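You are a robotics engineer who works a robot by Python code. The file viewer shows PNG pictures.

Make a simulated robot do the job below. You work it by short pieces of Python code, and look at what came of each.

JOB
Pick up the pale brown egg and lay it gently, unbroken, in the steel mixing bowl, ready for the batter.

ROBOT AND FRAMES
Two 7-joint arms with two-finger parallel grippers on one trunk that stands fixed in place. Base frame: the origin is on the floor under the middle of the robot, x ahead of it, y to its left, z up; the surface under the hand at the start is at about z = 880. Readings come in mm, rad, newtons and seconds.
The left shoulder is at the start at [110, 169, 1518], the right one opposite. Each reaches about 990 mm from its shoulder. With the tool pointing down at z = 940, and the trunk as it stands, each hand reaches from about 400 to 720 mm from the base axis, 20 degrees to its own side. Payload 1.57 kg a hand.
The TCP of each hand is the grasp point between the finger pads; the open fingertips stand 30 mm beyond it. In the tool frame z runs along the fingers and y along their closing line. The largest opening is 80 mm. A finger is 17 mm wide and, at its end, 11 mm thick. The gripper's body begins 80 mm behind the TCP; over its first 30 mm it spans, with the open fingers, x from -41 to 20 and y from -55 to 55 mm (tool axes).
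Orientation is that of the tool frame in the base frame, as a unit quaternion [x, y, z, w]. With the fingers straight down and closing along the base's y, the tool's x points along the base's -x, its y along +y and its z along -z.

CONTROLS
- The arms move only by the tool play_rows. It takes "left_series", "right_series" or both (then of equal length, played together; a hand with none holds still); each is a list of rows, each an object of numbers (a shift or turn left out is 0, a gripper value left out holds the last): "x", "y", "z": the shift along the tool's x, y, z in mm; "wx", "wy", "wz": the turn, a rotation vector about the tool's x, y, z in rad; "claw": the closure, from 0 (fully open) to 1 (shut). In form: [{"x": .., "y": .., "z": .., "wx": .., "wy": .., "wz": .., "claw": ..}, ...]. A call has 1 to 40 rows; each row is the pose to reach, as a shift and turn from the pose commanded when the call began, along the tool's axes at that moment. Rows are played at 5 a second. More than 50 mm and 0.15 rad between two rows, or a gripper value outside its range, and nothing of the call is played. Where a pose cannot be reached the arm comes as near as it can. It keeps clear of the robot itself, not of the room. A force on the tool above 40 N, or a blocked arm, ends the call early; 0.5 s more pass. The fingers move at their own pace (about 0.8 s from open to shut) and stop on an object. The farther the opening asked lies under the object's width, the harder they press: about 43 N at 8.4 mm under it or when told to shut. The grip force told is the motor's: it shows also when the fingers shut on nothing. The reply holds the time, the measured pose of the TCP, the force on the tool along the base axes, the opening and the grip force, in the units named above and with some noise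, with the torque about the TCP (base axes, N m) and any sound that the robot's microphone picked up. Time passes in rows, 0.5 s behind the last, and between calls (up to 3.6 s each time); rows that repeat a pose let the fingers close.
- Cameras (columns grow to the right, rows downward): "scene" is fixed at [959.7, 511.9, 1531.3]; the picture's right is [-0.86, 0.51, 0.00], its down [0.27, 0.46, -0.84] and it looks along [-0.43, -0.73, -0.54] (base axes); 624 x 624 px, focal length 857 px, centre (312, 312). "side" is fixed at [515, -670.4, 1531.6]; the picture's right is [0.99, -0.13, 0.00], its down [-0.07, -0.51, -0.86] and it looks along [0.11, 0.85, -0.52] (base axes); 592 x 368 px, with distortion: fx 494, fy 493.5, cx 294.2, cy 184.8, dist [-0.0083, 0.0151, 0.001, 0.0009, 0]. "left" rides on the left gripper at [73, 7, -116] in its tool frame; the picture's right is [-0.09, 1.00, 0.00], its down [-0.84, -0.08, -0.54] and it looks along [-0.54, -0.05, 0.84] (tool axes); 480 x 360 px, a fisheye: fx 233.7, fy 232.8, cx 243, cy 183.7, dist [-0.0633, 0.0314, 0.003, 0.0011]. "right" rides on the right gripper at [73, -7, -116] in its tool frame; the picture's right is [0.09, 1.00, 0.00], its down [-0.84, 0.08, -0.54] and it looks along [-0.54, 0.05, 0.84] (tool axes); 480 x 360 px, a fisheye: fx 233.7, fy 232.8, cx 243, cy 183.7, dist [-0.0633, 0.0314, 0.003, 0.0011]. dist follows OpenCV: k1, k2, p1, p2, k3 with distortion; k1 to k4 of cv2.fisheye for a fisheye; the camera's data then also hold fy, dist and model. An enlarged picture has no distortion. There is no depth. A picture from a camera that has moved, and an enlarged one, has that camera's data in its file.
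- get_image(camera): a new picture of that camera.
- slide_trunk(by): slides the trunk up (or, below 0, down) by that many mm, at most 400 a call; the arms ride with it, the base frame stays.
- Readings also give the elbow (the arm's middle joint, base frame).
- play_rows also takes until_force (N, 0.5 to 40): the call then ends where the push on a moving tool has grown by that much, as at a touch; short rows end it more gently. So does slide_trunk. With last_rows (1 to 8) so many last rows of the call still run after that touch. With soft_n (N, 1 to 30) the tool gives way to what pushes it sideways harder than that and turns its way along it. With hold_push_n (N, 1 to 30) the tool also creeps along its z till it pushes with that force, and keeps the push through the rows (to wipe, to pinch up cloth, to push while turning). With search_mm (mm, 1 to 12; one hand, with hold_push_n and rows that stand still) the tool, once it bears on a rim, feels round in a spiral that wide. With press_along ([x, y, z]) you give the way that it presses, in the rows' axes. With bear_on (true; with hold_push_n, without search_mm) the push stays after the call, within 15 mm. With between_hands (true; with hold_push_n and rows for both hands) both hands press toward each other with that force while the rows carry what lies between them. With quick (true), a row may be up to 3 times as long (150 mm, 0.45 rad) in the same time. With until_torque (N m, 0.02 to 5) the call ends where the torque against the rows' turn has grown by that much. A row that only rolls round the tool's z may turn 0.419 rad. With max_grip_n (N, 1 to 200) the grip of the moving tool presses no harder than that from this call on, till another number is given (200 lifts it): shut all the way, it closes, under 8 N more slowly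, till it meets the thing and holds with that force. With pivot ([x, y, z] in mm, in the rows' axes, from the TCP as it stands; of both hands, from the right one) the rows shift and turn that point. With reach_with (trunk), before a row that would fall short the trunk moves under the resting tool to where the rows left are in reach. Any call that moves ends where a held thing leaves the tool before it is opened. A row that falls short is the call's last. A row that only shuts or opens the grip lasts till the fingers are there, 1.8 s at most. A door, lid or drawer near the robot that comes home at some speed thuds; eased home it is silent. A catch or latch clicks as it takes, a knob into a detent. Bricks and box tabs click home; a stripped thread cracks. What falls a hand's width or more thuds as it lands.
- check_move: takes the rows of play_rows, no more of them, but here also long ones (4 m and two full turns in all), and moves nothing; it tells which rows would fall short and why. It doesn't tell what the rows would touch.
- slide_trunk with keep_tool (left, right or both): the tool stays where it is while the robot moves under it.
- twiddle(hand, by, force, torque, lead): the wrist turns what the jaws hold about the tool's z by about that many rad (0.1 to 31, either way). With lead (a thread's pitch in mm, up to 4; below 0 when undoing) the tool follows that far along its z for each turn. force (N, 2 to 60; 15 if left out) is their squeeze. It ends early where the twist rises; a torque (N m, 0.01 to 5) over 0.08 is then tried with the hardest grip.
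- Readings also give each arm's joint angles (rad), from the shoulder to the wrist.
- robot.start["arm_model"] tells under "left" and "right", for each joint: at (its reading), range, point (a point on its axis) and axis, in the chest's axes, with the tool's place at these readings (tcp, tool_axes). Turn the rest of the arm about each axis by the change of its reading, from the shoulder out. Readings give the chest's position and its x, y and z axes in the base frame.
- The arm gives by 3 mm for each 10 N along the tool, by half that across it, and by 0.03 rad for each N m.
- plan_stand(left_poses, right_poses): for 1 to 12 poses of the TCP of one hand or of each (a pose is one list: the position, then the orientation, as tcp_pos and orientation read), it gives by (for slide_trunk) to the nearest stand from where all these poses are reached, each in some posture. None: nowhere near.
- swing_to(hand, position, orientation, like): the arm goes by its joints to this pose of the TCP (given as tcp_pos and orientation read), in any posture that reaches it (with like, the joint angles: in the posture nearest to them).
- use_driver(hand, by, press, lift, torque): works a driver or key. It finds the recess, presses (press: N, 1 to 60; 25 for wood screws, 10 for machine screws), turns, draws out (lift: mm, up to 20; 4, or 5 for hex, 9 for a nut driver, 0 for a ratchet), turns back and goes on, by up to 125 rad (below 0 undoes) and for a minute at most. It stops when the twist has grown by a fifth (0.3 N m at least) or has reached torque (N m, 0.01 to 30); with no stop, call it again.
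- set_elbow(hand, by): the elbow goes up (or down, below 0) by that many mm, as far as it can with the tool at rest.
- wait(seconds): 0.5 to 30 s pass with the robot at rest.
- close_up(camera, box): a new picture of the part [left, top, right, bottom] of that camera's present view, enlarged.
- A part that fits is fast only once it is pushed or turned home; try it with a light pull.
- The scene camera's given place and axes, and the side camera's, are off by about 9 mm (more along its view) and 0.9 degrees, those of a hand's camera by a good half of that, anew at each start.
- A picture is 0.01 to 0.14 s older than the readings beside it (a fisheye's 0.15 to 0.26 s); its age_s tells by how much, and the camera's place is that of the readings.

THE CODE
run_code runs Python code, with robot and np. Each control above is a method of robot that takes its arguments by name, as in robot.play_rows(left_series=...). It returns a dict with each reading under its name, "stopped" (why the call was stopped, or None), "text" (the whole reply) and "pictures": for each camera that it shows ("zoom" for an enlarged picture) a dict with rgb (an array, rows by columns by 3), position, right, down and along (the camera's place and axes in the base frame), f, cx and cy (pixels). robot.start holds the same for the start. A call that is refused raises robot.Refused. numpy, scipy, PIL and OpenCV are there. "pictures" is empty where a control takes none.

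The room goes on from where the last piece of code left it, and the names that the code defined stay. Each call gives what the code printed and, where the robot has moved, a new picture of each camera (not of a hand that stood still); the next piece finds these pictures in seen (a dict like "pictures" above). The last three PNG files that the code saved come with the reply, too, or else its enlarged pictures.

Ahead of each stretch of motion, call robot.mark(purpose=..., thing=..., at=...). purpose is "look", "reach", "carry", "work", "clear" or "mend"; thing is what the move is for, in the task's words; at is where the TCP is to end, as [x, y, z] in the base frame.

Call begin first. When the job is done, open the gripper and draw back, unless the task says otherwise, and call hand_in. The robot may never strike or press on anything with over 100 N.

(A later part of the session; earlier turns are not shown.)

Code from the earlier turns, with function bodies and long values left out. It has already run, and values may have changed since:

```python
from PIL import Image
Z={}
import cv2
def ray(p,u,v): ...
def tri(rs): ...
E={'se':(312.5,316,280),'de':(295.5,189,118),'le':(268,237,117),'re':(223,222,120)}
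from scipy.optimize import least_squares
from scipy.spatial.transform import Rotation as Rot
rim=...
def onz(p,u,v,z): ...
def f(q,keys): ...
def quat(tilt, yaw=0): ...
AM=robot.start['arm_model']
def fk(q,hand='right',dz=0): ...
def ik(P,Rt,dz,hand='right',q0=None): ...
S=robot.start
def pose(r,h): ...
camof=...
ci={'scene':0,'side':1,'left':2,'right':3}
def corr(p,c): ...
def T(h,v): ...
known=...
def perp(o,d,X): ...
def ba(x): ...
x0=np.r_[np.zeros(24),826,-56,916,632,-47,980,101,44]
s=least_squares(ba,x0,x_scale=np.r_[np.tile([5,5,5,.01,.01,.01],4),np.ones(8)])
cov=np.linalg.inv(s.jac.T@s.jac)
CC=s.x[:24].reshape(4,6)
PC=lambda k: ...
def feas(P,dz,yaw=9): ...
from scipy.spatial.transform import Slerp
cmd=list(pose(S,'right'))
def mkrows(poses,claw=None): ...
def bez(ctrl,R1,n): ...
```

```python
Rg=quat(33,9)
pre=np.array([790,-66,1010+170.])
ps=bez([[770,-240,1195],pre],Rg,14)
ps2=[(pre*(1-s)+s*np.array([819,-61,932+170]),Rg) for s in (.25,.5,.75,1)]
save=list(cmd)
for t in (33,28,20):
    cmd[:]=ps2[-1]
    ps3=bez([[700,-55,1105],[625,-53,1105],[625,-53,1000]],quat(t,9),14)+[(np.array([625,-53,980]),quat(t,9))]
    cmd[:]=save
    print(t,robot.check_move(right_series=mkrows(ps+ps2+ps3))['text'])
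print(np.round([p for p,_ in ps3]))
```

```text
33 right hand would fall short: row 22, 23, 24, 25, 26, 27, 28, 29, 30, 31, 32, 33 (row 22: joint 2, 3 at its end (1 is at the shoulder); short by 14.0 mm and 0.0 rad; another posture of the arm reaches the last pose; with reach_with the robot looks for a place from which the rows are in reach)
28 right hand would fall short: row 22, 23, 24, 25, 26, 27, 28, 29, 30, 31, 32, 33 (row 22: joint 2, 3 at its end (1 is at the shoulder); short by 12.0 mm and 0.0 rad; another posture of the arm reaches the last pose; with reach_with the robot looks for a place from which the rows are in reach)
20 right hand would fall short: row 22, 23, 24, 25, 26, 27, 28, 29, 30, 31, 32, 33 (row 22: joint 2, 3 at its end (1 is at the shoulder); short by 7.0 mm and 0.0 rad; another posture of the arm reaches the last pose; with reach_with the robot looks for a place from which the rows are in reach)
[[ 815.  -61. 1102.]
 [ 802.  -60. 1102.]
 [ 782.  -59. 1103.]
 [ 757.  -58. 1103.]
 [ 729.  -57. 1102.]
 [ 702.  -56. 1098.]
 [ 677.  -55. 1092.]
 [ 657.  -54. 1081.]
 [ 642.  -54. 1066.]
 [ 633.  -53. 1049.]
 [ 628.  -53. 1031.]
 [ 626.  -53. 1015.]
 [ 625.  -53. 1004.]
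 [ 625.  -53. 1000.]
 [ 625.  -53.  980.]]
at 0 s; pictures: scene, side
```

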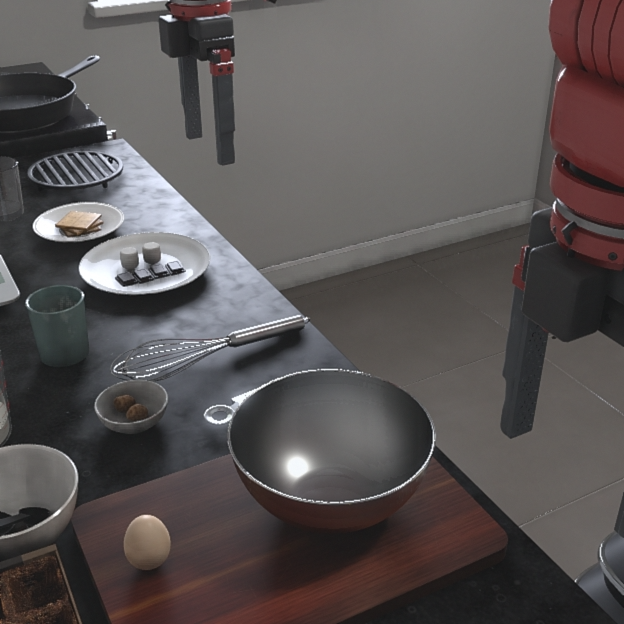

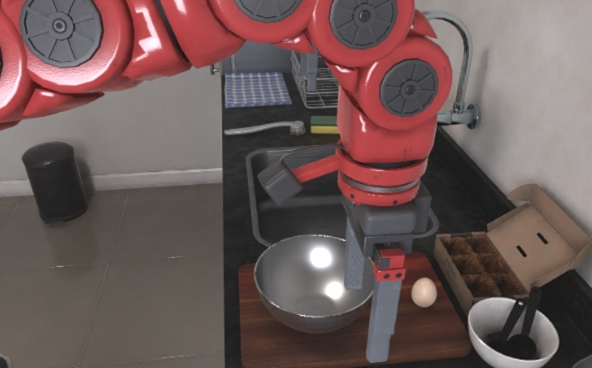

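```python
rg=np.array(AM['right']['range']);rng=np.random.default_rng(0)
def multi(P,R,dz,n=14):
    out=[]
    for i in range(n):
        q,e=ik(np.array(P,float),R,dz,q0=rng.uniform(rg[:,0],rg[:,1])*np.array([.4,1,1,1,.4,1,.3]))
        if e<0.5: out.append(q)
    return sorted(out,key=lambda q:q[2])
for P,t,dz in (([790,-66,1010],33,-170),([819,-61,932],33,-170),([730,-57,1052],33,-50),([657,-54,1031],30,-50),([625,-53,937],30,-50),([630,-53,937],0,-50)):
    print(P,t,dz)
    for q in multi(P,quat(t,9),dz): print('  ',np.round(q,2),np.round(fk(q,dz=dz)[2][3]))
```

```text
[790, -66, 1010] 33 -170
   [ 0.42  0.39 -0.46  0.29 -0.44 -0.61 -0.05] [ 491. -104. 1118.]
   [ 0.26  0.38 -0.34  0.33 -0.36 -0.65 -0.1 ] [ 500.  -92. 1098.]
   [-0.06  0.39 -0.03  0.36  0.01 -0.68 -0.05] [ 510. -101. 1081.]
   [-0.16  0.61  0.06 -0.1   0.05 -0.29 -0.14] [ 512.  -99. 1303.]
   [-0.21  0.39  0.12  0.35  0.19 -0.66 -0.02] [ 506. -108. 1090.]
   [-0.33  0.6   0.15 -0.3  -2.86  0.01  2.72] [ 503.  -73. 1289.]
   [-0.51  0.57  0.32 -0.    0.08 -0.38 -0.31] [ 488.  -76. 1257.]
   [-0.48  0.42  0.33  0.26  0.34 -0.59 -0.09] [ 487.  -97. 1127.]
   [-0.61  0.51  0.34 -0.13 -2.85  0.16  2.7 ] [ 481.  -45. 1207.]
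[819, -61, 932] 33 -170
   [ 0.37  0.43 -0.36  0.14 -0.26 -0.44  0.11] [ 513. -127. 1139.]
   [ 0.34  0.46 -0.28 -0.14  2.77  0.1  -2.79] [ 527. -155. 1161.]
   [ 0.34  0.46 -0.28 -0.14  2.77  0.1  -2.79] [ 527. -155. 1162.]
   [-0.09  0.39 -0.    0.26  0.03 -0.54 -0.05] [ 509. -100. 1081.]
   [-0.11  0.39  0.02  0.25  0.06 -0.54 -0.06] [ 509. -100. 1083.]
   [-0.18  0.4   0.08  0.24  0.11 -0.52 -0.07] [ 508.  -98. 1090.]
   [-0.19  0.51  0.08  0.01  0.09 -0.34 -0.15] [ 526.  -92. 1199.]
   [-0.23  0.5   0.11  0.03  0.11 -0.35 -0.17] [ 523.  -90. 1193.]
   [-0.31  0.48  0.12 -0.16 -2.84  0.08  2.79] [ 515.  -64. 1172.]
   [-0.29  0.49  0.15  0.05  0.13 -0.37 -0.19] [ 518.  -86. 1181.]
   [-0.33  0.43  0.19  0.16  0.19 -0.46 -0.14] [ 506.  -88. 1127.]
   [-0.35  0.45  0.2   0.13  0.19 -0.44 -0.17] [ 508.  -86. 1141.]
[730, -57, 1052] 33 -50
   [ 0.49  0.24 -0.63  0.33 -0.88 -0.55 -0.29] [ 421.  -52. 1198.]
   [ 0.33  0.26 -0.5   0.39 -0.74 -0.6  -0.34] [ 430.  -39. 1170.]
   [ 0.34  0.6  -0.41 -0.17 -0.05 -0.17  0.39] [ 501.  -97. 1393.]
   [ 0.13  0.28 -0.31  0.44 -0.49 -0.67 -0.28] [ 445.  -46. 1134.]
   [ 0.08  0.28 -0.25  0.45 -0.4  -0.68 -0.25] [ 448.  -52. 1127.]
   [ 0.08  0.28 -0.25  0.45 -0.4  -0.68 -0.25] [ 449.  -53. 1126.]
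   [ 0.08  0.28 -0.25  0.45 -0.4  -0.68 -0.25] [ 449.  -53. 1126.]
   [ 0.24  0.58 -0.16 -0.29  1.49 -0.03 -1.52] [ 530. -163. 1388.]
   [ 0.02  0.6  -0.12 -0.2   0.02 -0.13  0.06] [ 519.  -90. 1405.]
   [ 0.06  0.58 -0.01 -0.29  1.32 -0.04 -1.49] [ 530. -157. 1391.]
   [ 0.03  0.58  0.01 -0.29  1.31 -0.04 -1.5 ] [ 529. -157. 1391.]
   [-0.47  0.58  0.3  -0.15  0.13 -0.19 -0.41] [ 492.  -87. 1387.]
   [-0.84  0.51  0.54 -0.    0.3  -0.33 -0.48] [ 441.  -56. 1325.]
[657, -54, 1031] 30 -50
   [ 0.68  0.04 -0.63  0.22  2.01  0.32  2.91] [ 366.  -55. 1147.]
   [ 0.46  0.63 -0.58 -0.22  0.   -0.13  0.58] [ 464.  -75. 1395.]
   [ 0.43  0.62 -0.55 -0.23 -0.01 -0.12  0.57] [ 468.  -72. 1397.]
   [ 0.56  0.6  -0.47 -0.3   1.48 -0.02 -1.2 ] [ 497. -154. 1388.]
   [ 0.12  0.22 -0.44  0.5  -0.84 -0.68 -0.54] [ 391.    8. 1131.]
   [ 0.12  0.22 -0.44  0.5  -0.84 -0.68 -0.54] [ 391.    8. 1131.]
   [ 0.12  0.22 -0.44  0.5  -0.84 -0.68 -0.54] [ 391.    8. 1131.]
   [-0.05  0.6  -0.04 -0.29  0.31 -0.03 -0.33] [ 520.  -99. 1411.]
   [-0.41  0.23  0.4   0.49  0.75 -0.68  0.45] [ 413. -180. 1127.]
   [-0.41  0.23  0.4   0.49  0.75 -0.68  0.45] [ 413. -180. 1127.]
[625, -53, 937] 30 -50
   [ 0.78 -0.07 -0.57  0.21  1.95  0.21  2.8 ] [ 323.  -41. 1120.]
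   [ 0.35  0.49 -0.31 -0.27  0.78  0.05 -0.7 ] [ 526. -144. 1307.]
   [ 0.03  0.14 -0.29  0.52 -0.51 -0.64 -0.41] [ 340.  -19. 1054.]
   [-0.1   0.15 -0.09  0.53 -0.18 -0.67 -0.14] [ 346.  -70. 1027.]
   [-0.09  0.51 -0.04 -0.28  0.12  0.03 -0.1 ] [ 529.  -79. 1321.]
   [-0.19  0.51  0.02 -0.27 -0.04  0.03  0.04] [ 523.  -65. 1321.]
   [-0.2   0.15  0.07  0.52  0.12 -0.67  0.1 ] [ 352. -117. 1027.]
   [-0.21  0.15  0.08  0.52  0.14 -0.67  0.12] [ 353. -120. 1028.]
   [-0.32  0.51  0.09 -0.27 -0.27  0.02  0.25] [ 514.  -45. 1319.]
   [-0.34  0.15  0.25  0.51  0.43 -0.64  0.34] [ 360. -162. 1050.]
   [-0.66  0.48  0.26 -0.25 -0.94  0.03  0.95] [ 473.    7. 1300.]
   [-0.89  0.09  0.44  0.19 -2.34  0.26 -3.  ] [ 333. -126. 1084.]
[630, -53, 937] 0 -50
   [ 0.65  0.3  -0.6   0.11 -0.62 -0.57  0.21] [ 455. -121. 1216.]
   [ 0.64  0.32 -0.47 -0.1   2.49  0.3  -2.65] [ 476. -170. 1194.]
   [ 0.64  0.32 -0.47 -0.1   2.49  0.3  -2.65] [ 476. -170. 1195.]
   [ 0.64  0.32 -0.47 -0.11  2.5   0.29 -2.64] [ 478. -171. 1197.]
   [ 0.64  0.33 -0.47 -0.12  2.52  0.28 -2.62] [ 481. -172. 1205.]
   [ 0.34  0.25 -0.46  0.3  -0.72 -0.68 -0.15] [ 432.  -55. 1150.]
   [ 0.34  0.25 -0.46  0.3  -0.72 -0.68 -0.15] [ 432.  -55. 1150.]
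   [-0.04  0.51 -0.1  -0.13 -0.01 -0.34  0.08] [ 528.  -77. 1320.]
   [-0.27  0.5   0.08 -0.11  0.01 -0.35 -0.06] [ 519.  -63. 1315.]
   [-0.57  0.29  0.35  0.27  0.49 -0.68  0.07] [ 437.  -98. 1150.]
   [-0.75  0.37  0.35 -0.11 -2.73  0.27  2.79] [ 444.  -17. 1209.]
at 0 s; pictures: none, as the robot has not moved
```

```python
pre=np.array([792,-66,1005+160.])
qpre,e=ik(pre,Rg,0,q0=np.array([0.0,0.6,-0.08,-0.1,0,-0.29,0]));print(qpre,e)
q0=np.array(S['right_joint angles'])
for s_ in np.linspace(0,1,6):
    p,Tm,pts=fk(q0*(1-s_)+qpre*s_);print(np.round(p),np.round(Tm[:,2],2),np.round(pts[3]))
for t in (33,28,20):
    cmd[:]=[np.array([819,-61,932+130.]),Rg]
    ps3=bez([[690,-55,1062],[625,-53,1060],[625,-53,950]],quat(t,9),10)+[(np.array([625,-53,932]),quat(t,9))]
    cmd[:]=save;q=qpre
    for p,R in ps3[1::2]+ps3[-1:]:
        q,e=ik(p,R,-30,q0=q);print(t,np.round(p),np.round(q,3),round(e,1))
```

```text
[ 0.018  0.604 -0.082 -0.106  0.057 -0.27  -0.032] 2.401667049782472e-06
[ 624. -338. 1211.] [ 0.01 -0.   -1.  ] [ 427. -341. 1456.]
[ 690. -299. 1211.] [ 0.16  0.01 -0.99] [ 463. -305. 1465.]
[ 741. -251. 1207.] [ 0.28  0.02 -0.96] [ 491. -262. 1470.]
[ 776. -194. 1198.] [ 0.39  0.04 -0.92] [ 511. -214. 1472.]
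[ 794. -131. 1183.] [ 0.47  0.06 -0.88] [ 521. -161. 1470.]
[ 792.  -66. 1165.] [ 0.54  0.09 -0.84] [ 520. -107. 1465.]
33 [ 784.  -59. 1062.] [-0.011  0.55  -0.072 -0.1    0.017 -0.224 -0.01 ] 0.0
33 [ 708.  -56. 1057.] [-0.044  0.59  -0.073 -0.231  0.03  -0.089  0.011] 0.0
33 [ 648.  -54. 1030.] [-0.201  0.575  0.033 -0.297 -0.085  0.012  0.061] 0.0
33 [627. -53. 979.] [-0.222  0.524  0.044 -0.292 -0.071  0.057  0.051] 0.0
33 [625. -53. 950.] [-0.219  0.496  0.037 -0.273 -0.069  0.061  0.06 ] 0.0
33 [625 -53 932] [-0.216  0.478  0.033 -0.258 -0.067  0.059  0.065] 0.0
28 [ 784.  -59. 1062.] [-0.011  0.55  -0.072 -0.097  0.017 -0.23  -0.009] 0.0
28 [ 708.  -56. 1057.] [-0.041  0.591 -0.075 -0.224  0.029 -0.109  0.014] 0.0
28 [ 648.  -54. 1030.] [-0.123  0.581 -0.021 -0.289  0.033 -0.022 -0.022] 0.0
28 [627. -53. 979.] [-0.145  0.533 -0.008 -0.283  0.037  0.01  -0.034] 0.0
28 [625. -53. 950.] [-0.148  0.506 -0.005 -0.264  0.037  0.009 -0.037] 0.0
28 [625 -53 932] [-0.148  0.488 -0.004 -0.249  0.037  0.008 -0.038] 0.0
20 [ 784.  -59. 1062.] [-0.01   0.549 -0.073 -0.093  0.015 -0.24  -0.007] 0.0
20 [ 708.  -56. 1057.] [-0.038  0.592 -0.077 -0.212  0.029 -0.142  0.017] 0.0
20 [ 648.  -54. 1030.] [-0.091  0.587 -0.06  -0.27  -0.003 -0.084  0.059] 0.0
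20 [627. -53. 979.] [-0.144  0.543 -0.022 -0.258 -0.04  -0.075  0.069] 0.0
20 [625. -53. 950.] [-0.147  0.516 -0.02  -0.237 -0.043 -0.084  0.069] 0.0
20 [625 -53 932] [-0.15   0.498 -0.017 -0.223 -0.046 -0.084  0.069] 0.0
at 0 s; pictures: none, as the robot has not moved
```

```python
robot.mark(purpose='reach',thing='pale brown egg',at=[818,-61,933])
r=robot.swing_to(hand='right',position=list(map(float,pre)),orientation=list(map(float,Rg.as_quat())),like=list(map(float,qpre)))
print(r['text'])
if r['stopped'] is None and np.linalg.norm(np.array(r['right_tcp_pos'])-pre)<10:
    P1=robot.get_image(camera='right')['pictures']['right']
    Z['re1']=robot.close_up(camera='right',box=[200,50,290,140])['pictures']['zoom']
    r=robot.slide_trunk(by=-160)
    print(r['text'])
```

```text
time: 3.3
left_tcp_pos: [667.6, 270.0, 1228.4]
left_orientation: [0.0, 1.0, -0.002, -0.002]
left_wrist_force: [0.1, 0.5, 0.3]
left_torque: [0.03, -0.01, -0.02]
left_opening: 80.0
left_grip_force: 0.0
left_joint angles: [0.913, 0.625, -0.468, 0.059, 0.269, -0.66, 0.108]
left_elbow: [468.1, 289.7, 1461.5]
right_tcp_pos: [790.5, -67.9, 1164.6]
right_orientation: [-0.074, 0.957, 0.022, 0.281]
right_wrist_force: [0.0, 0.7, -0.1]
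right_torque: [0.02, 0.03, 0.0]
right_opening: 79.9
right_grip_force: 0.1
right_joint angles: [0.199, 0.372, -0.297, 0.278, -0.314, -0.562, -0.017]
right_elbow: [480.2, -114.2, 1294.1]
trunk travel left (down, up): [-831.0, 59.0]
chest position: [5.5, 0.5, 1432.0]
chest axes: [[1.0, 0.0, -0.0034], [-0.0001, 1.0, -0.0006], [0.0034, 0.0006, 1.0]]
time: 5.9
left_tcp_pos: [665.2, 269.9, 1069.4]
left_orientation: [0.0, 1.0, -0.002, -0.001]
left_wrist_force: [-0.5, -0.4, 0.1]
left_torque: [0.02, -0.04, 0.01]
left_opening: 80.0
left_grip_force: 0.1
left_joint angles: [0.915, 0.63, -0.468, 0.054, 0.281, -0.656, 0.108]
left_elbow: [468.3, 292.4, 1304.4]
right_tcp_pos: [791.8, -66.6, 1006.0]
right_orientation: [-0.074, 0.956, 0.022, 0.283]
right_wrist_force: [0.8, -0.2, 0.7]
right_torque: [0.01, 0.02, 0.02]
right_opening: 79.9
right_grip_force: 0.2
right_joint angles: [0.197, 0.372, -0.295, 0.276, -0.311, -0.564, -0.017]
right_elbow: [480.7, -110.2, 1134.2]
trunk travel left (down, up): [-671.0, 219.0]
chest position: [4.2, 0.2, 1271.8]
chest axes: [[1.0, 0.0, -0.0033], [0.0, 1.0, -0.0006], [0.0033, 0.0006, 1.0]]
at 6 s; pictures: scene, right, left, side, 088_zoom.png
```

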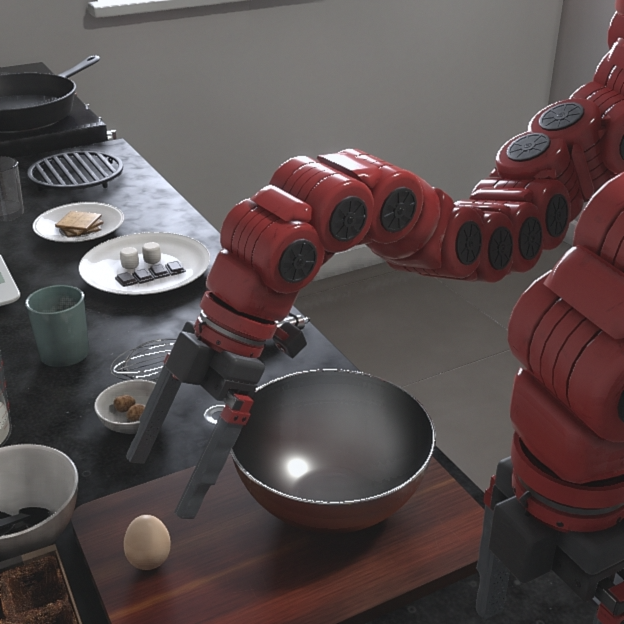

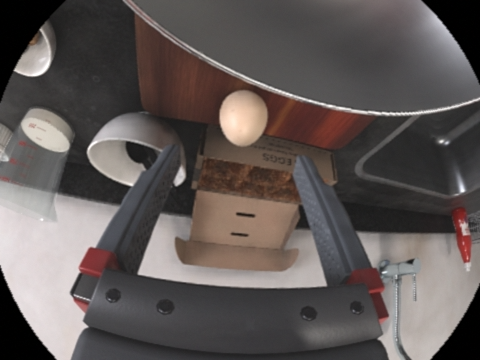

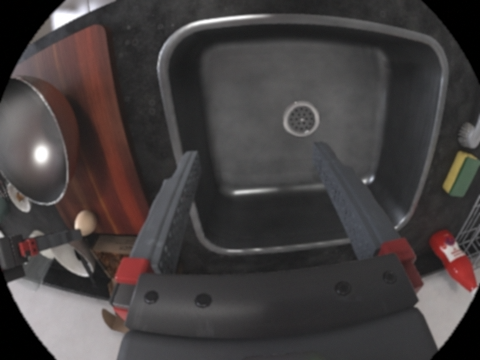

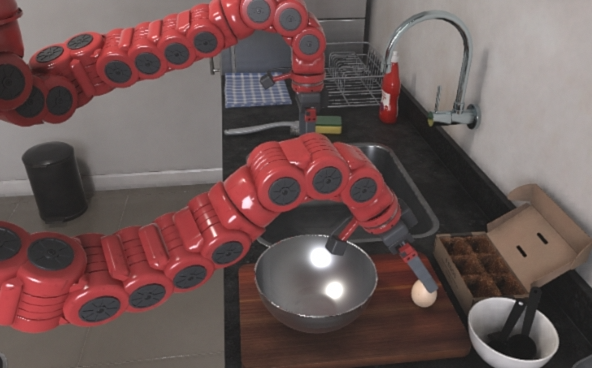

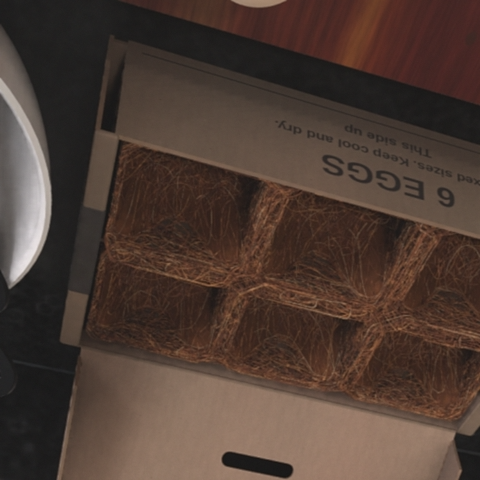

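```python
r1=r
Z['re2']=robot.close_up(camera='right',box=[203,77,283,157])['pictures']['zoom']
Z['se2']=robot.close_up(camera='scene',box=[85,425,245,585])['pictures']['zoom']
Z['le2']=robot.close_up(camera='left',box=[45,195,115,260])['pictures']['zoom']
for k in ['re2','se2','le2']: Image.fromarray(Z[k]['rgb']).save(k+'.png')
cmd[:]=[pre-[0,0,160],Rg]
save=list(cmd)
G=np.array([818,-61,933.])
ps2=bez([G],Rg,5)
for up in (130,160,190):
  for t in (33,28,20,10,0):
    cmd[:]=ps2[-1]
    ps3=bez([[690,-55,933-(up-130)],[625,-53,1060-up],[625,-53,950-up]],quat(t,9),14)+[(np.array([625,-53,932-up]),quat(t,9))]
    cmd[:]=save
    print(up,t,robot.check_move(right_series=mkrows(ps2+ps3))['text'])
```

```text
130 33 every row is in reach
130 28 every row is in reach
130 20 every row is in reach
130 10 every row is in reach
130 0 every row is in reach
160 33 every row is in reach
160 28 every row is in reach
160 20 every row is in reach
160 10 every row is in reach
160 0 every row is in reach
190 33 every row is in reach
190 28 every row is in reach
190 20 every row is in reach
190 10 every row is in reach
190 0 every row is in reach
at 6 s; pictures: scene, side, re2.png, se2.png, le2.png
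```

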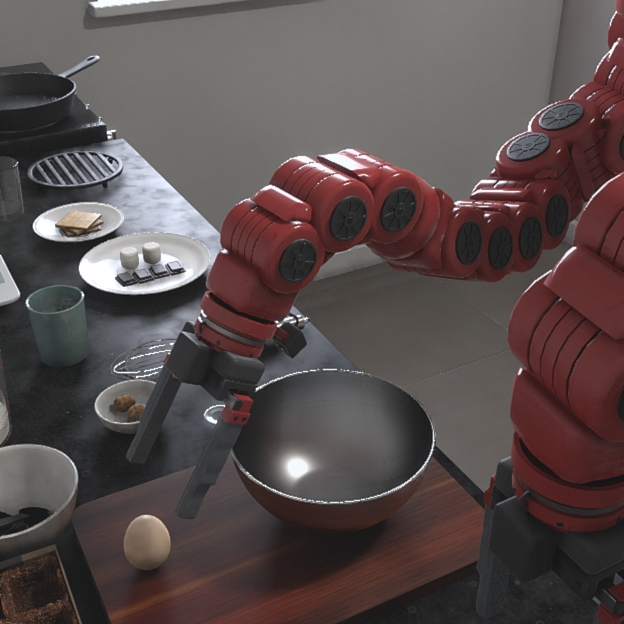

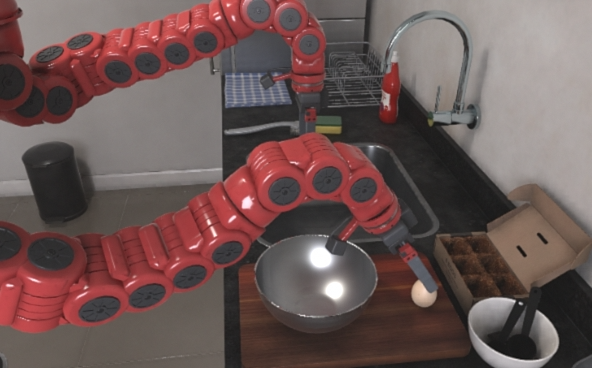

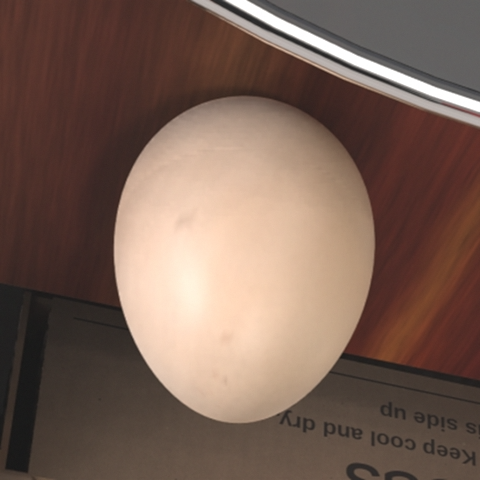

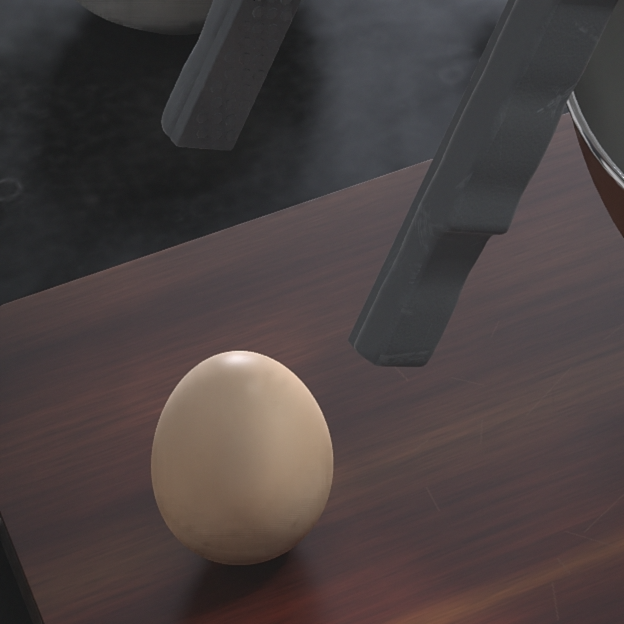

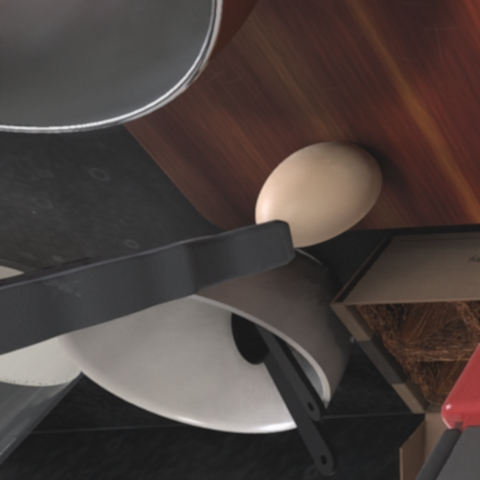

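```python
camof.update({'re2':'right','se2':'scene','le2':'left'})
E['re2']=(243.5,259,260);E['le2']=(319,194,0)
p1,R1=pose(r1,'right')
known+= [('se2',177,148,p1+R1.apply([-8,-40,30])),('se2',234,151,p1+R1.apply([8,-40,30]))]
rim['re2']=[(300,42),(440,100)];rim['le2']=[(40,129),(215,20),(160,100)]
s=least_squares(ba,s.x,x_scale=np.r_[np.tile([5,5,5,.01,.01,.01],4),np.ones(8)])
cov=np.linalg.inv(s.jac.T@s.jac);CC=s.x[:24].reshape(4,6)
print(CC,s.x[24:],np.sqrt(np.diag(cov))[24:],s.cost,np.abs(s.fun).max())
egg=s.x[24:27];bowl=s.x[27:31]
p=PC('re2');o,d=ray(p,243.5,259);print('ray miss',perp(o,d,egg)*np.linalg.norm(egg-o),'width',260*np.dot(egg-o,p['along'])/p['f'])
# widest point
o,d=ray(p,244.5,248);tt=(egg[0]-o[0])/d[0];print(o+d*tt)
q=np.array(r1['right_joint angles']);q,e=ik(G,Rg,-160,q0=q);print(q,np.round(fk(q,dz=-160)[2]))
```

```text
[[-4.01   0.325 -1.698  0.004 -0.025 -0.011]
 [ 1.224 -1.534  0.564 -0.001  0.    -0.004]
 [-8.227  2.675  1.317  0.002  0.    -0.001]
 [ 2.876 -2.003  4.095 -0.001  0.008 -0.003]] [825.525 -57.048 922.129 632.72  -50.054 985.341 100.503  44.   ] [1.15  0.51  1.069 0.804 0.847 0.976 0.344 1.   ] 21.160591681939273 2.991761532520455
ray miss [ 0.174 -0.373  0.11 ] width 42.30779518777673
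[825.525 -56.586 919.567]
[ 0.229  0.384 -0.268  0.226 -0.236 -0.507 -0.012] [[ 110. -169. 1357.]
 [ 198. -189. 1211.]
 [ 299. -180. 1168.]
 [ 507. -108. 1101.]
 [ 556. -101. 1130.]
 [ 702.  -79. 1113.]
 [ 735.  -74. 1063.]]
at 6 s; pictures: none, as the robot has not moved
```

```python
def play(poses,claw=None,**kw):
    r=robot.play_rows(right_series=mkrows(poses,claw),**kw)
    if r['stopped'] is None: cmd[:]=[np.array(poses[-1][0],float),poses[-1][1]]
    else: cmd[:]=list(pose(r,'right'))
    print('\n'.join(l for l in r['text'].split('\n') if not l.startswith('left')),'\nstopped:',r['stopped'])
    return r
eq=np.array([825.5,-56.8,920])
G=eq-Rg.apply([0,0,15])
robot.mark(purpose='reach',thing='pale brown egg',at=list(map(float,G)))
r=play(bez([G],Rg,7),claw=np.linspace(0.04,0.2,7),max_grip_n=6)
Z['re3']=robot.close_up(camera='right',box=[170,105,310,225])['pictures']['zoom']
Z['de3']=robot.close_up(camera='side',box=[320,230,470,330])['pictures']['zoom']
for k in ['re3','de3']: Image.fromarray(Z[k]['rgb']).save(k+'.png')
```

```text
time: 7.8
right_tcp_pos: [817.4, -56.9, 933.5]
right_orientation: [-0.074, 0.956, 0.022, 0.284]
right_wrist_force: [0.3, 0.2, 0.8]
right_torque: [0.0, -0.01, -0.03]
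right_opening: 65.0
right_grip_force: 0.1
right_joint angles: [0.194, 0.387, -0.26, 0.18, -0.248, -0.447, 0.061]
right_elbow: [488.4, -116.1, 1114.4]
right joints allow a turn about the tool's z of: [2.967, -3.142]
trunk travel left (down, up): [-671.0, 219.0]
chest position: [4.5, 0.2, 1271.8]
chest axes: [[1.0, 0.0, -0.0035], [0.0, 1.0, -0.0006], [0.0035, 0.0006, 1.0]] 
stopped: None
at 8 s; pictures: scene, right, side, re3.png, de3.png
```

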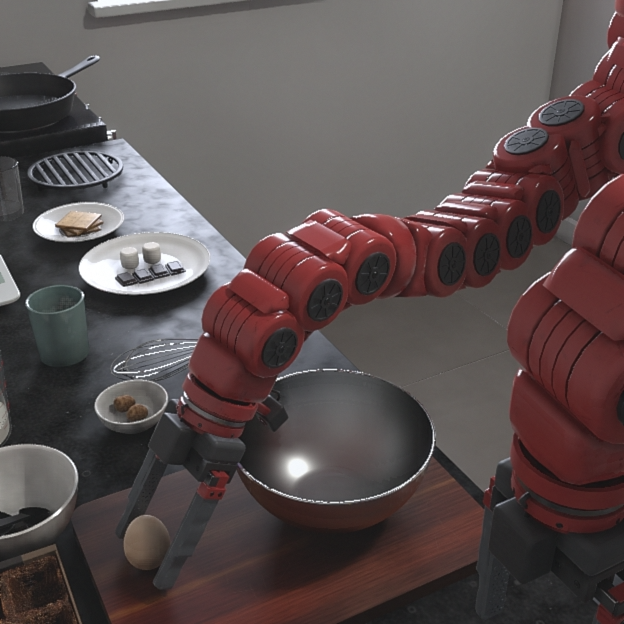

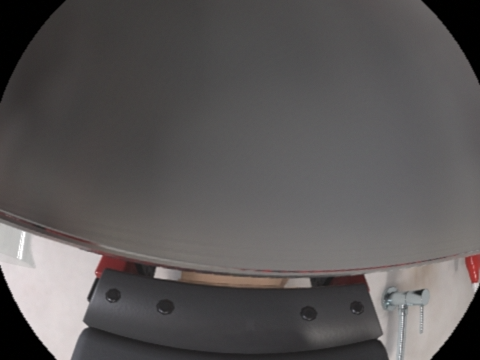

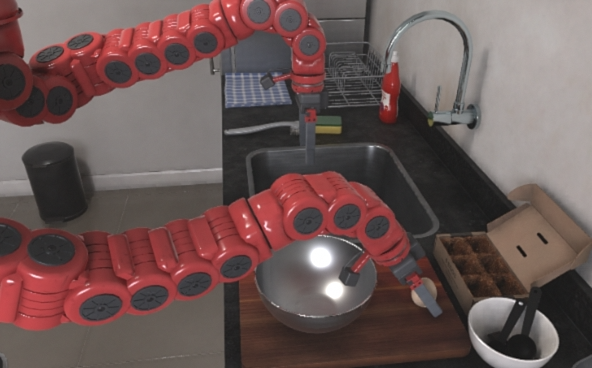

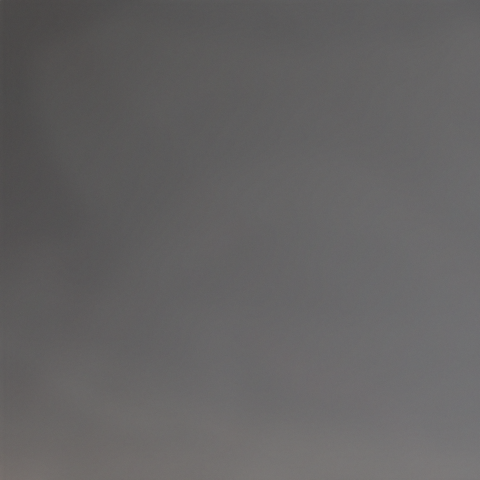

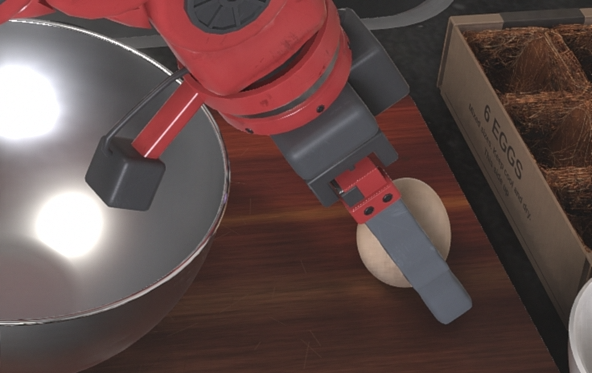

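```python
def proj(p,X):
    v=X-p['position'];z=v@p['along'];return (p['cx']+p['f']*(v@p['right'])/z,p['cy']+p['f']*(v@p['down'])/z)
Z['se3']=robot.close_up(camera='scene',box=[90,480,210,600])['pictures']['zoom'];camof['se3']='scene'
Z['le3']=robot.close_up(camera='left',box=[55,195,115,250])['pictures']['zoom'];camof['le3']='left'
p2,R2=pose(r,'right')
for k in ['se3','le3']:
    im=Z[k]['rgb'].copy();p=PC(k)
    for v in ([8,32.5,30],[-8,32.5,30],[8,-32.5,30],[-8,-32.5,30],[0,0,15],[0,21.5,15]):
        cv2.circle(im,tuple(int(round(a)) for a in proj(p,p2+R2.apply(v))),3,(0,255,0),1)
    cv2.circle(im,tuple(int(round(a)) for a in proj(p,eq)),3,(255,0,0),1)
    Image.fromarray(im).save(k+'.png')
```

```text
at 8 s; pictures: se3.png, le3.png
```

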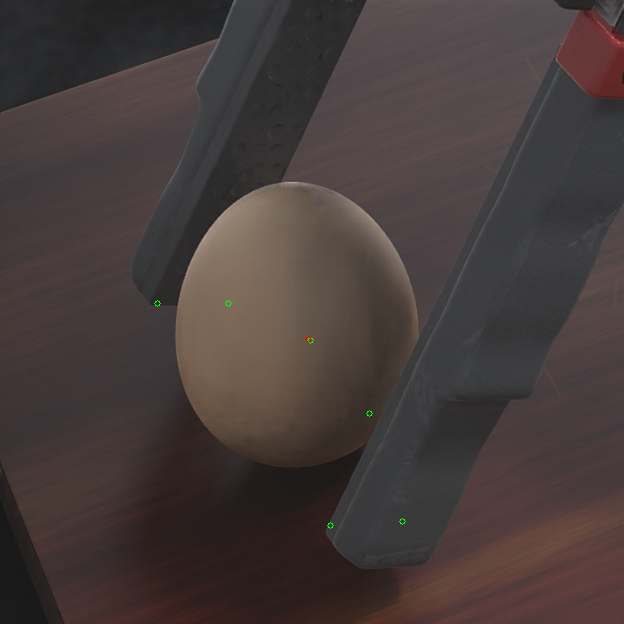

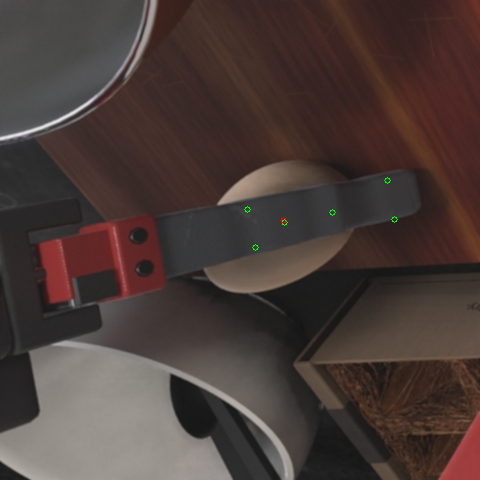

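```python
G2=G+np.array([1.5,-0.5,-0.3])
r=play([(G2,Rg)]*2,claw=1.0,max_grip_n=6)
Z['se3']=robot.close_up(camera='scene',box=[90,480,210,600])['pictures']['zoom']
```

```text
time: 8.8
right_tcp_pos: [819.6, -58.4, 933.0]
right_orientation: [-0.074, 0.956, 0.021, 0.282]
right_wrist_force: [1.5, -0.1, -0.5]
right_torque: [0.01, -0.02, 0.03]
right_opening: 51.9
right_grip_force: 0.3
right_joint angles: [0.194, 0.393, -0.257, 0.171, -0.239, -0.443, 0.066]
right_elbow: [490.6, -123.4, 1113.4]
right joints allow a turn about the tool's z of: [2.967, -3.142]
trunk travel left (down, up): [-671.0, 219.0]
chest position: [4.5, 0.2, 1271.8]
chest axes: [[1.0, 0.0, -0.0035], [0.0, 1.0, -0.0006], [0.0035, 0.0006, 1.0]] 
stopped: None
at 9 s; pictures: scene, right, side, 117_zoom.png
```

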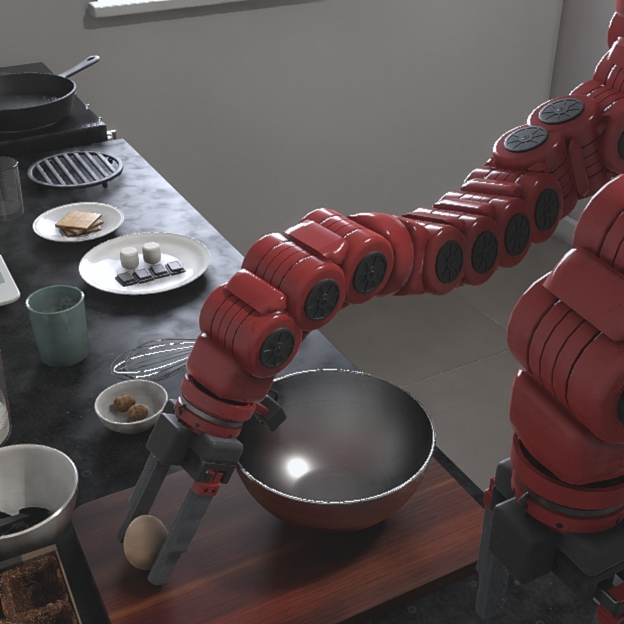

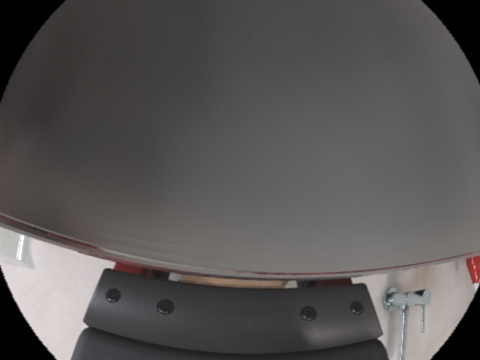

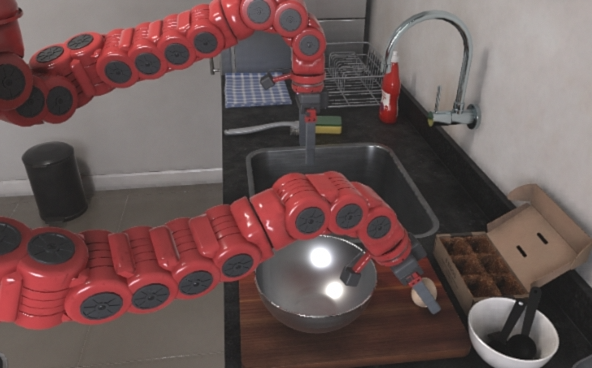

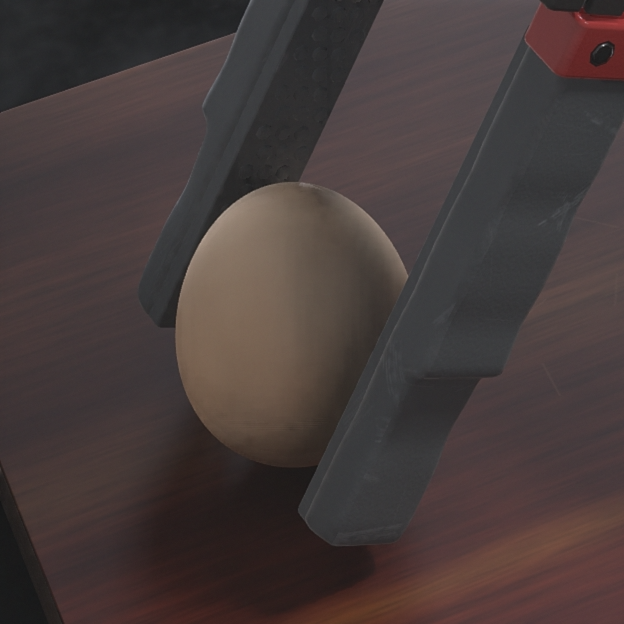

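```python
r=robot.wait(seconds=0.6)
show=lambda r:print('\n'.join(l for l in r['text'].split('\n') if not l.startswith('left')),'\nstopped:',r['stopped'])
show(r);rG=r
Z['se3']=robot.close_up(camera='scene',box=[90,480,210,600])['pictures']['zoom']
```

```text
time: 10.2
right_tcp_pos: [819.4, -58.3, 932.9]
right_orientation: [-0.073, 0.956, 0.024, 0.282]
right_wrist_force: [0.1, -0.2, 0.2]
right_mean force: [0.11, 0.12, -0.01]
right_torque: [0.0, -0.03, 0.02]
right_opening: 41.6
right_grip_force: 7.6
right_joint angles: [0.199, 0.393, -0.258, 0.173, -0.232, -0.443, 0.061]
right_elbow: [493.6, -121.2, 1116.0]
trunk travel left (down, up): [-671.0, 219.0]
chest position: [4.5, 0.2, 1271.7]
chest axes: [[1.0, 0.0, -0.0036], [0.0, 1.0, -0.0006], [0.0036, 0.0006, 1.0]] 
stopped: None
at 10 s; pictures: scene, right, side, 120_zoom.png
```

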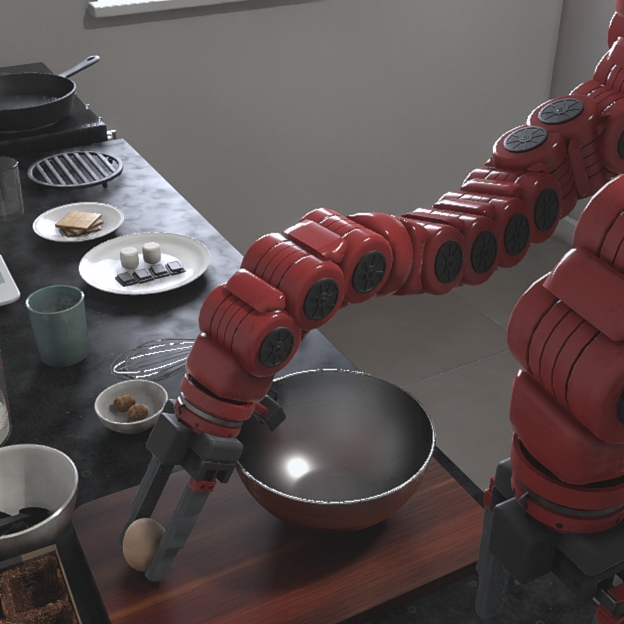

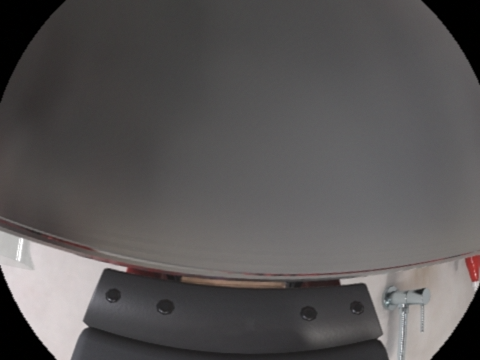

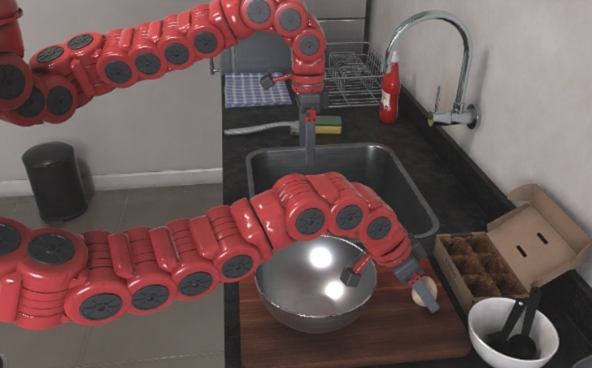

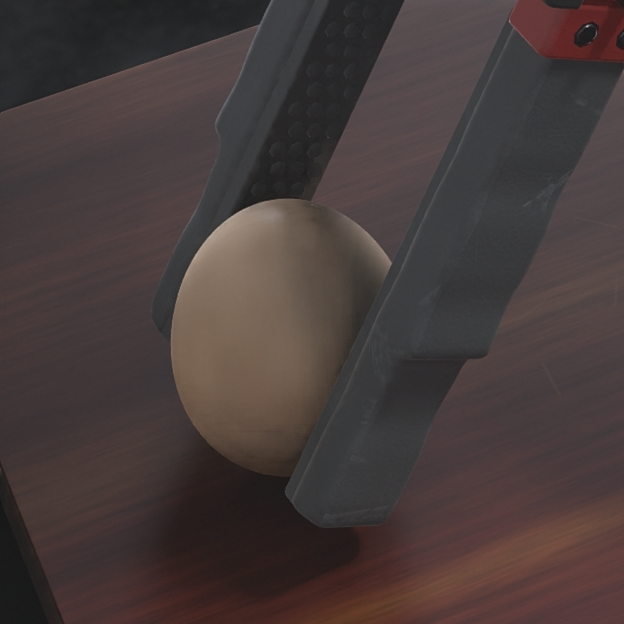

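```python
robot.mark(purpose='carry',thing='pale brown egg',at=[628,-51,937])
r=robot.slide_trunk(by=130);show(r);rL=r
cmd[0]=cmd[0]+[0,0,130]
Z['re4']=robot.close_up(camera='right',box=[180,115,300,225])['pictures']['zoom']
Z['de4']=robot.close_up(camera='side',box=[390,185,490,265])['pictures']['zoom']
Z['se4']=robot.close_up(camera='scene',box=[50,360,190,500])['pictures']['zoom']
for k in ['re4','de4','se4']: Image.fromarray(Z[k]['rgb']).save(k+'.png')
```

```text
time: 11.7
right_tcp_pos: [819.2, -58.1, 1001.5]
right_orientation: [-0.072, 0.957, 0.023, 0.282]
right_wrist_force: [-1.4, -0.3, 0.2]
right_torque: [-0.01, -0.07, -0.02]
right_opening: 29.1
right_grip_force: 0.1
right_joint angles: [0.197, 0.394, -0.258, 0.173, -0.23, -0.447, 0.065]
right_elbow: [493.9, -121.8, 1183.7]
trunk travel left (down, up): [-735.0, 155.0]
chest position: [6.0, 1.3, 1336.4]
chest axes: [[1.0, -0.0002, -0.004], [0.0002, 1.0, -0.0009], [0.004, 0.0009, 1.0]]
stopped: the held thing left the tool; the commanded pose is now the measured one 
stopped: the held thing left the tool; the commanded pose is now the measured one
at 12 s; pictures: scene, right, left, side, re4.png, de4.png, se4.png
```

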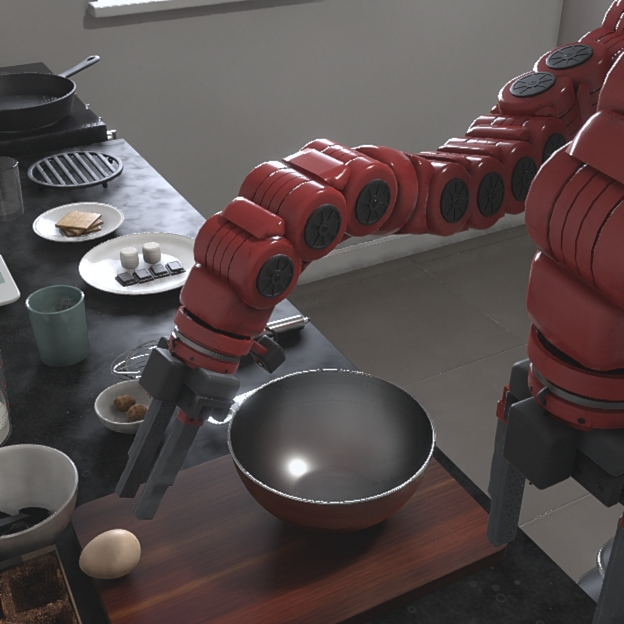

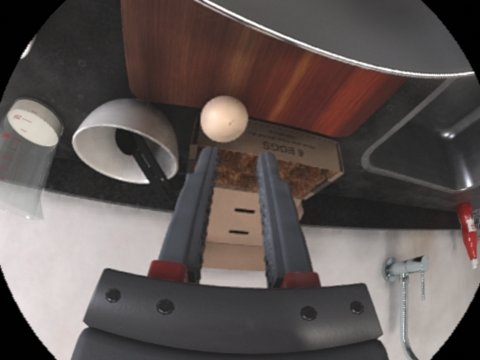

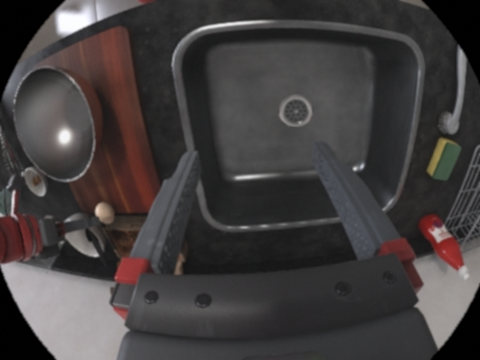

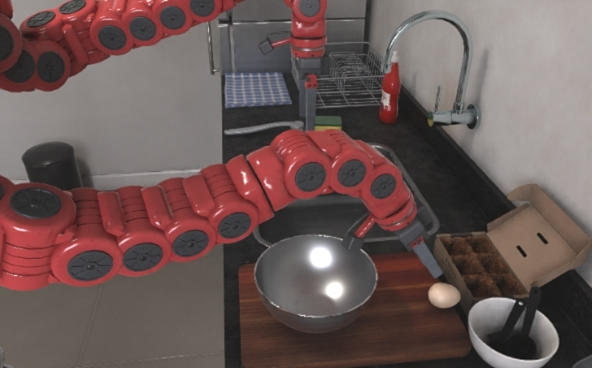

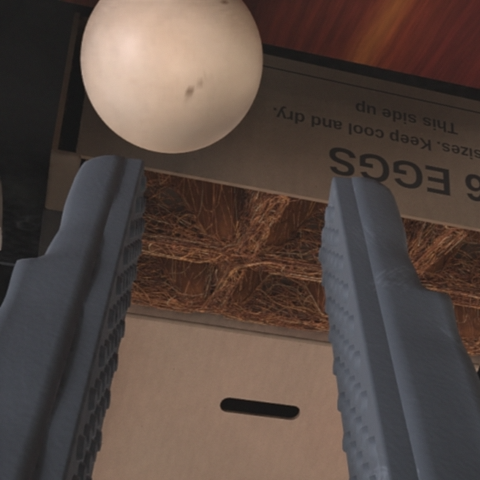

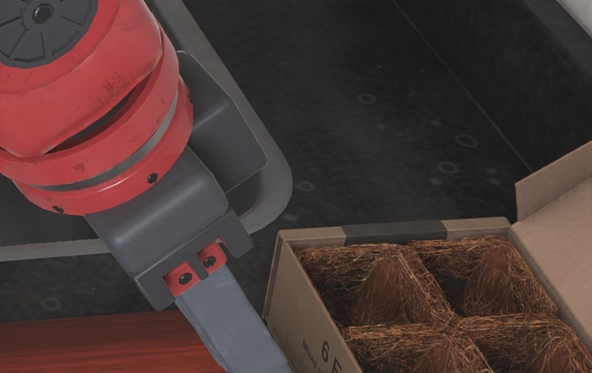

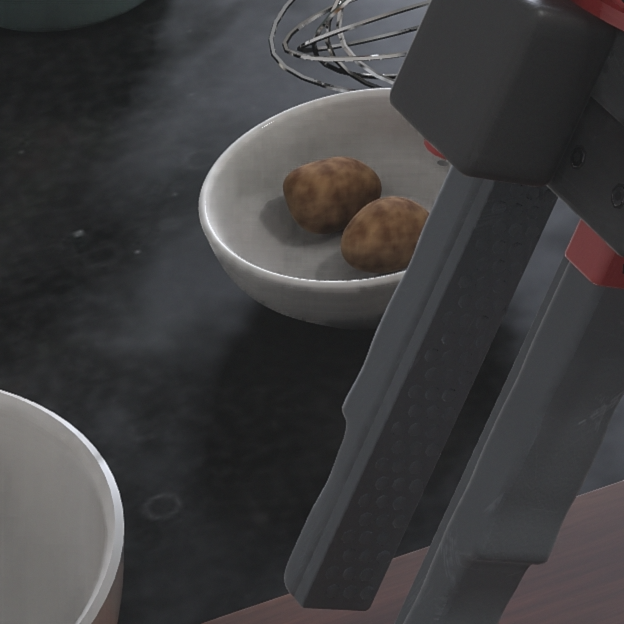

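```python
cmd[:]=list(pose(rL,'right'))
Z['se5']=robot.close_up(camera='scene',box=[40,495,160,615])['pictures']['zoom']
Z['de5']=robot.close_up(camera='side',box=[400,260,500,330])['pictures']['zoom']
rr=robot.close_up(camera='right',box=[180,80,280,180]);Z['re5']=rr['pictures']['zoom'];print(rr['text'])
for k in ['se5','de5','re5']: Image.fromarray(Z[k]['rgb']).save(k+'.png')
```

```text
4.25 times; it has an f, cx and cy of its own
at 13 s; pictures: se5.png, de5.png, re5.png
```

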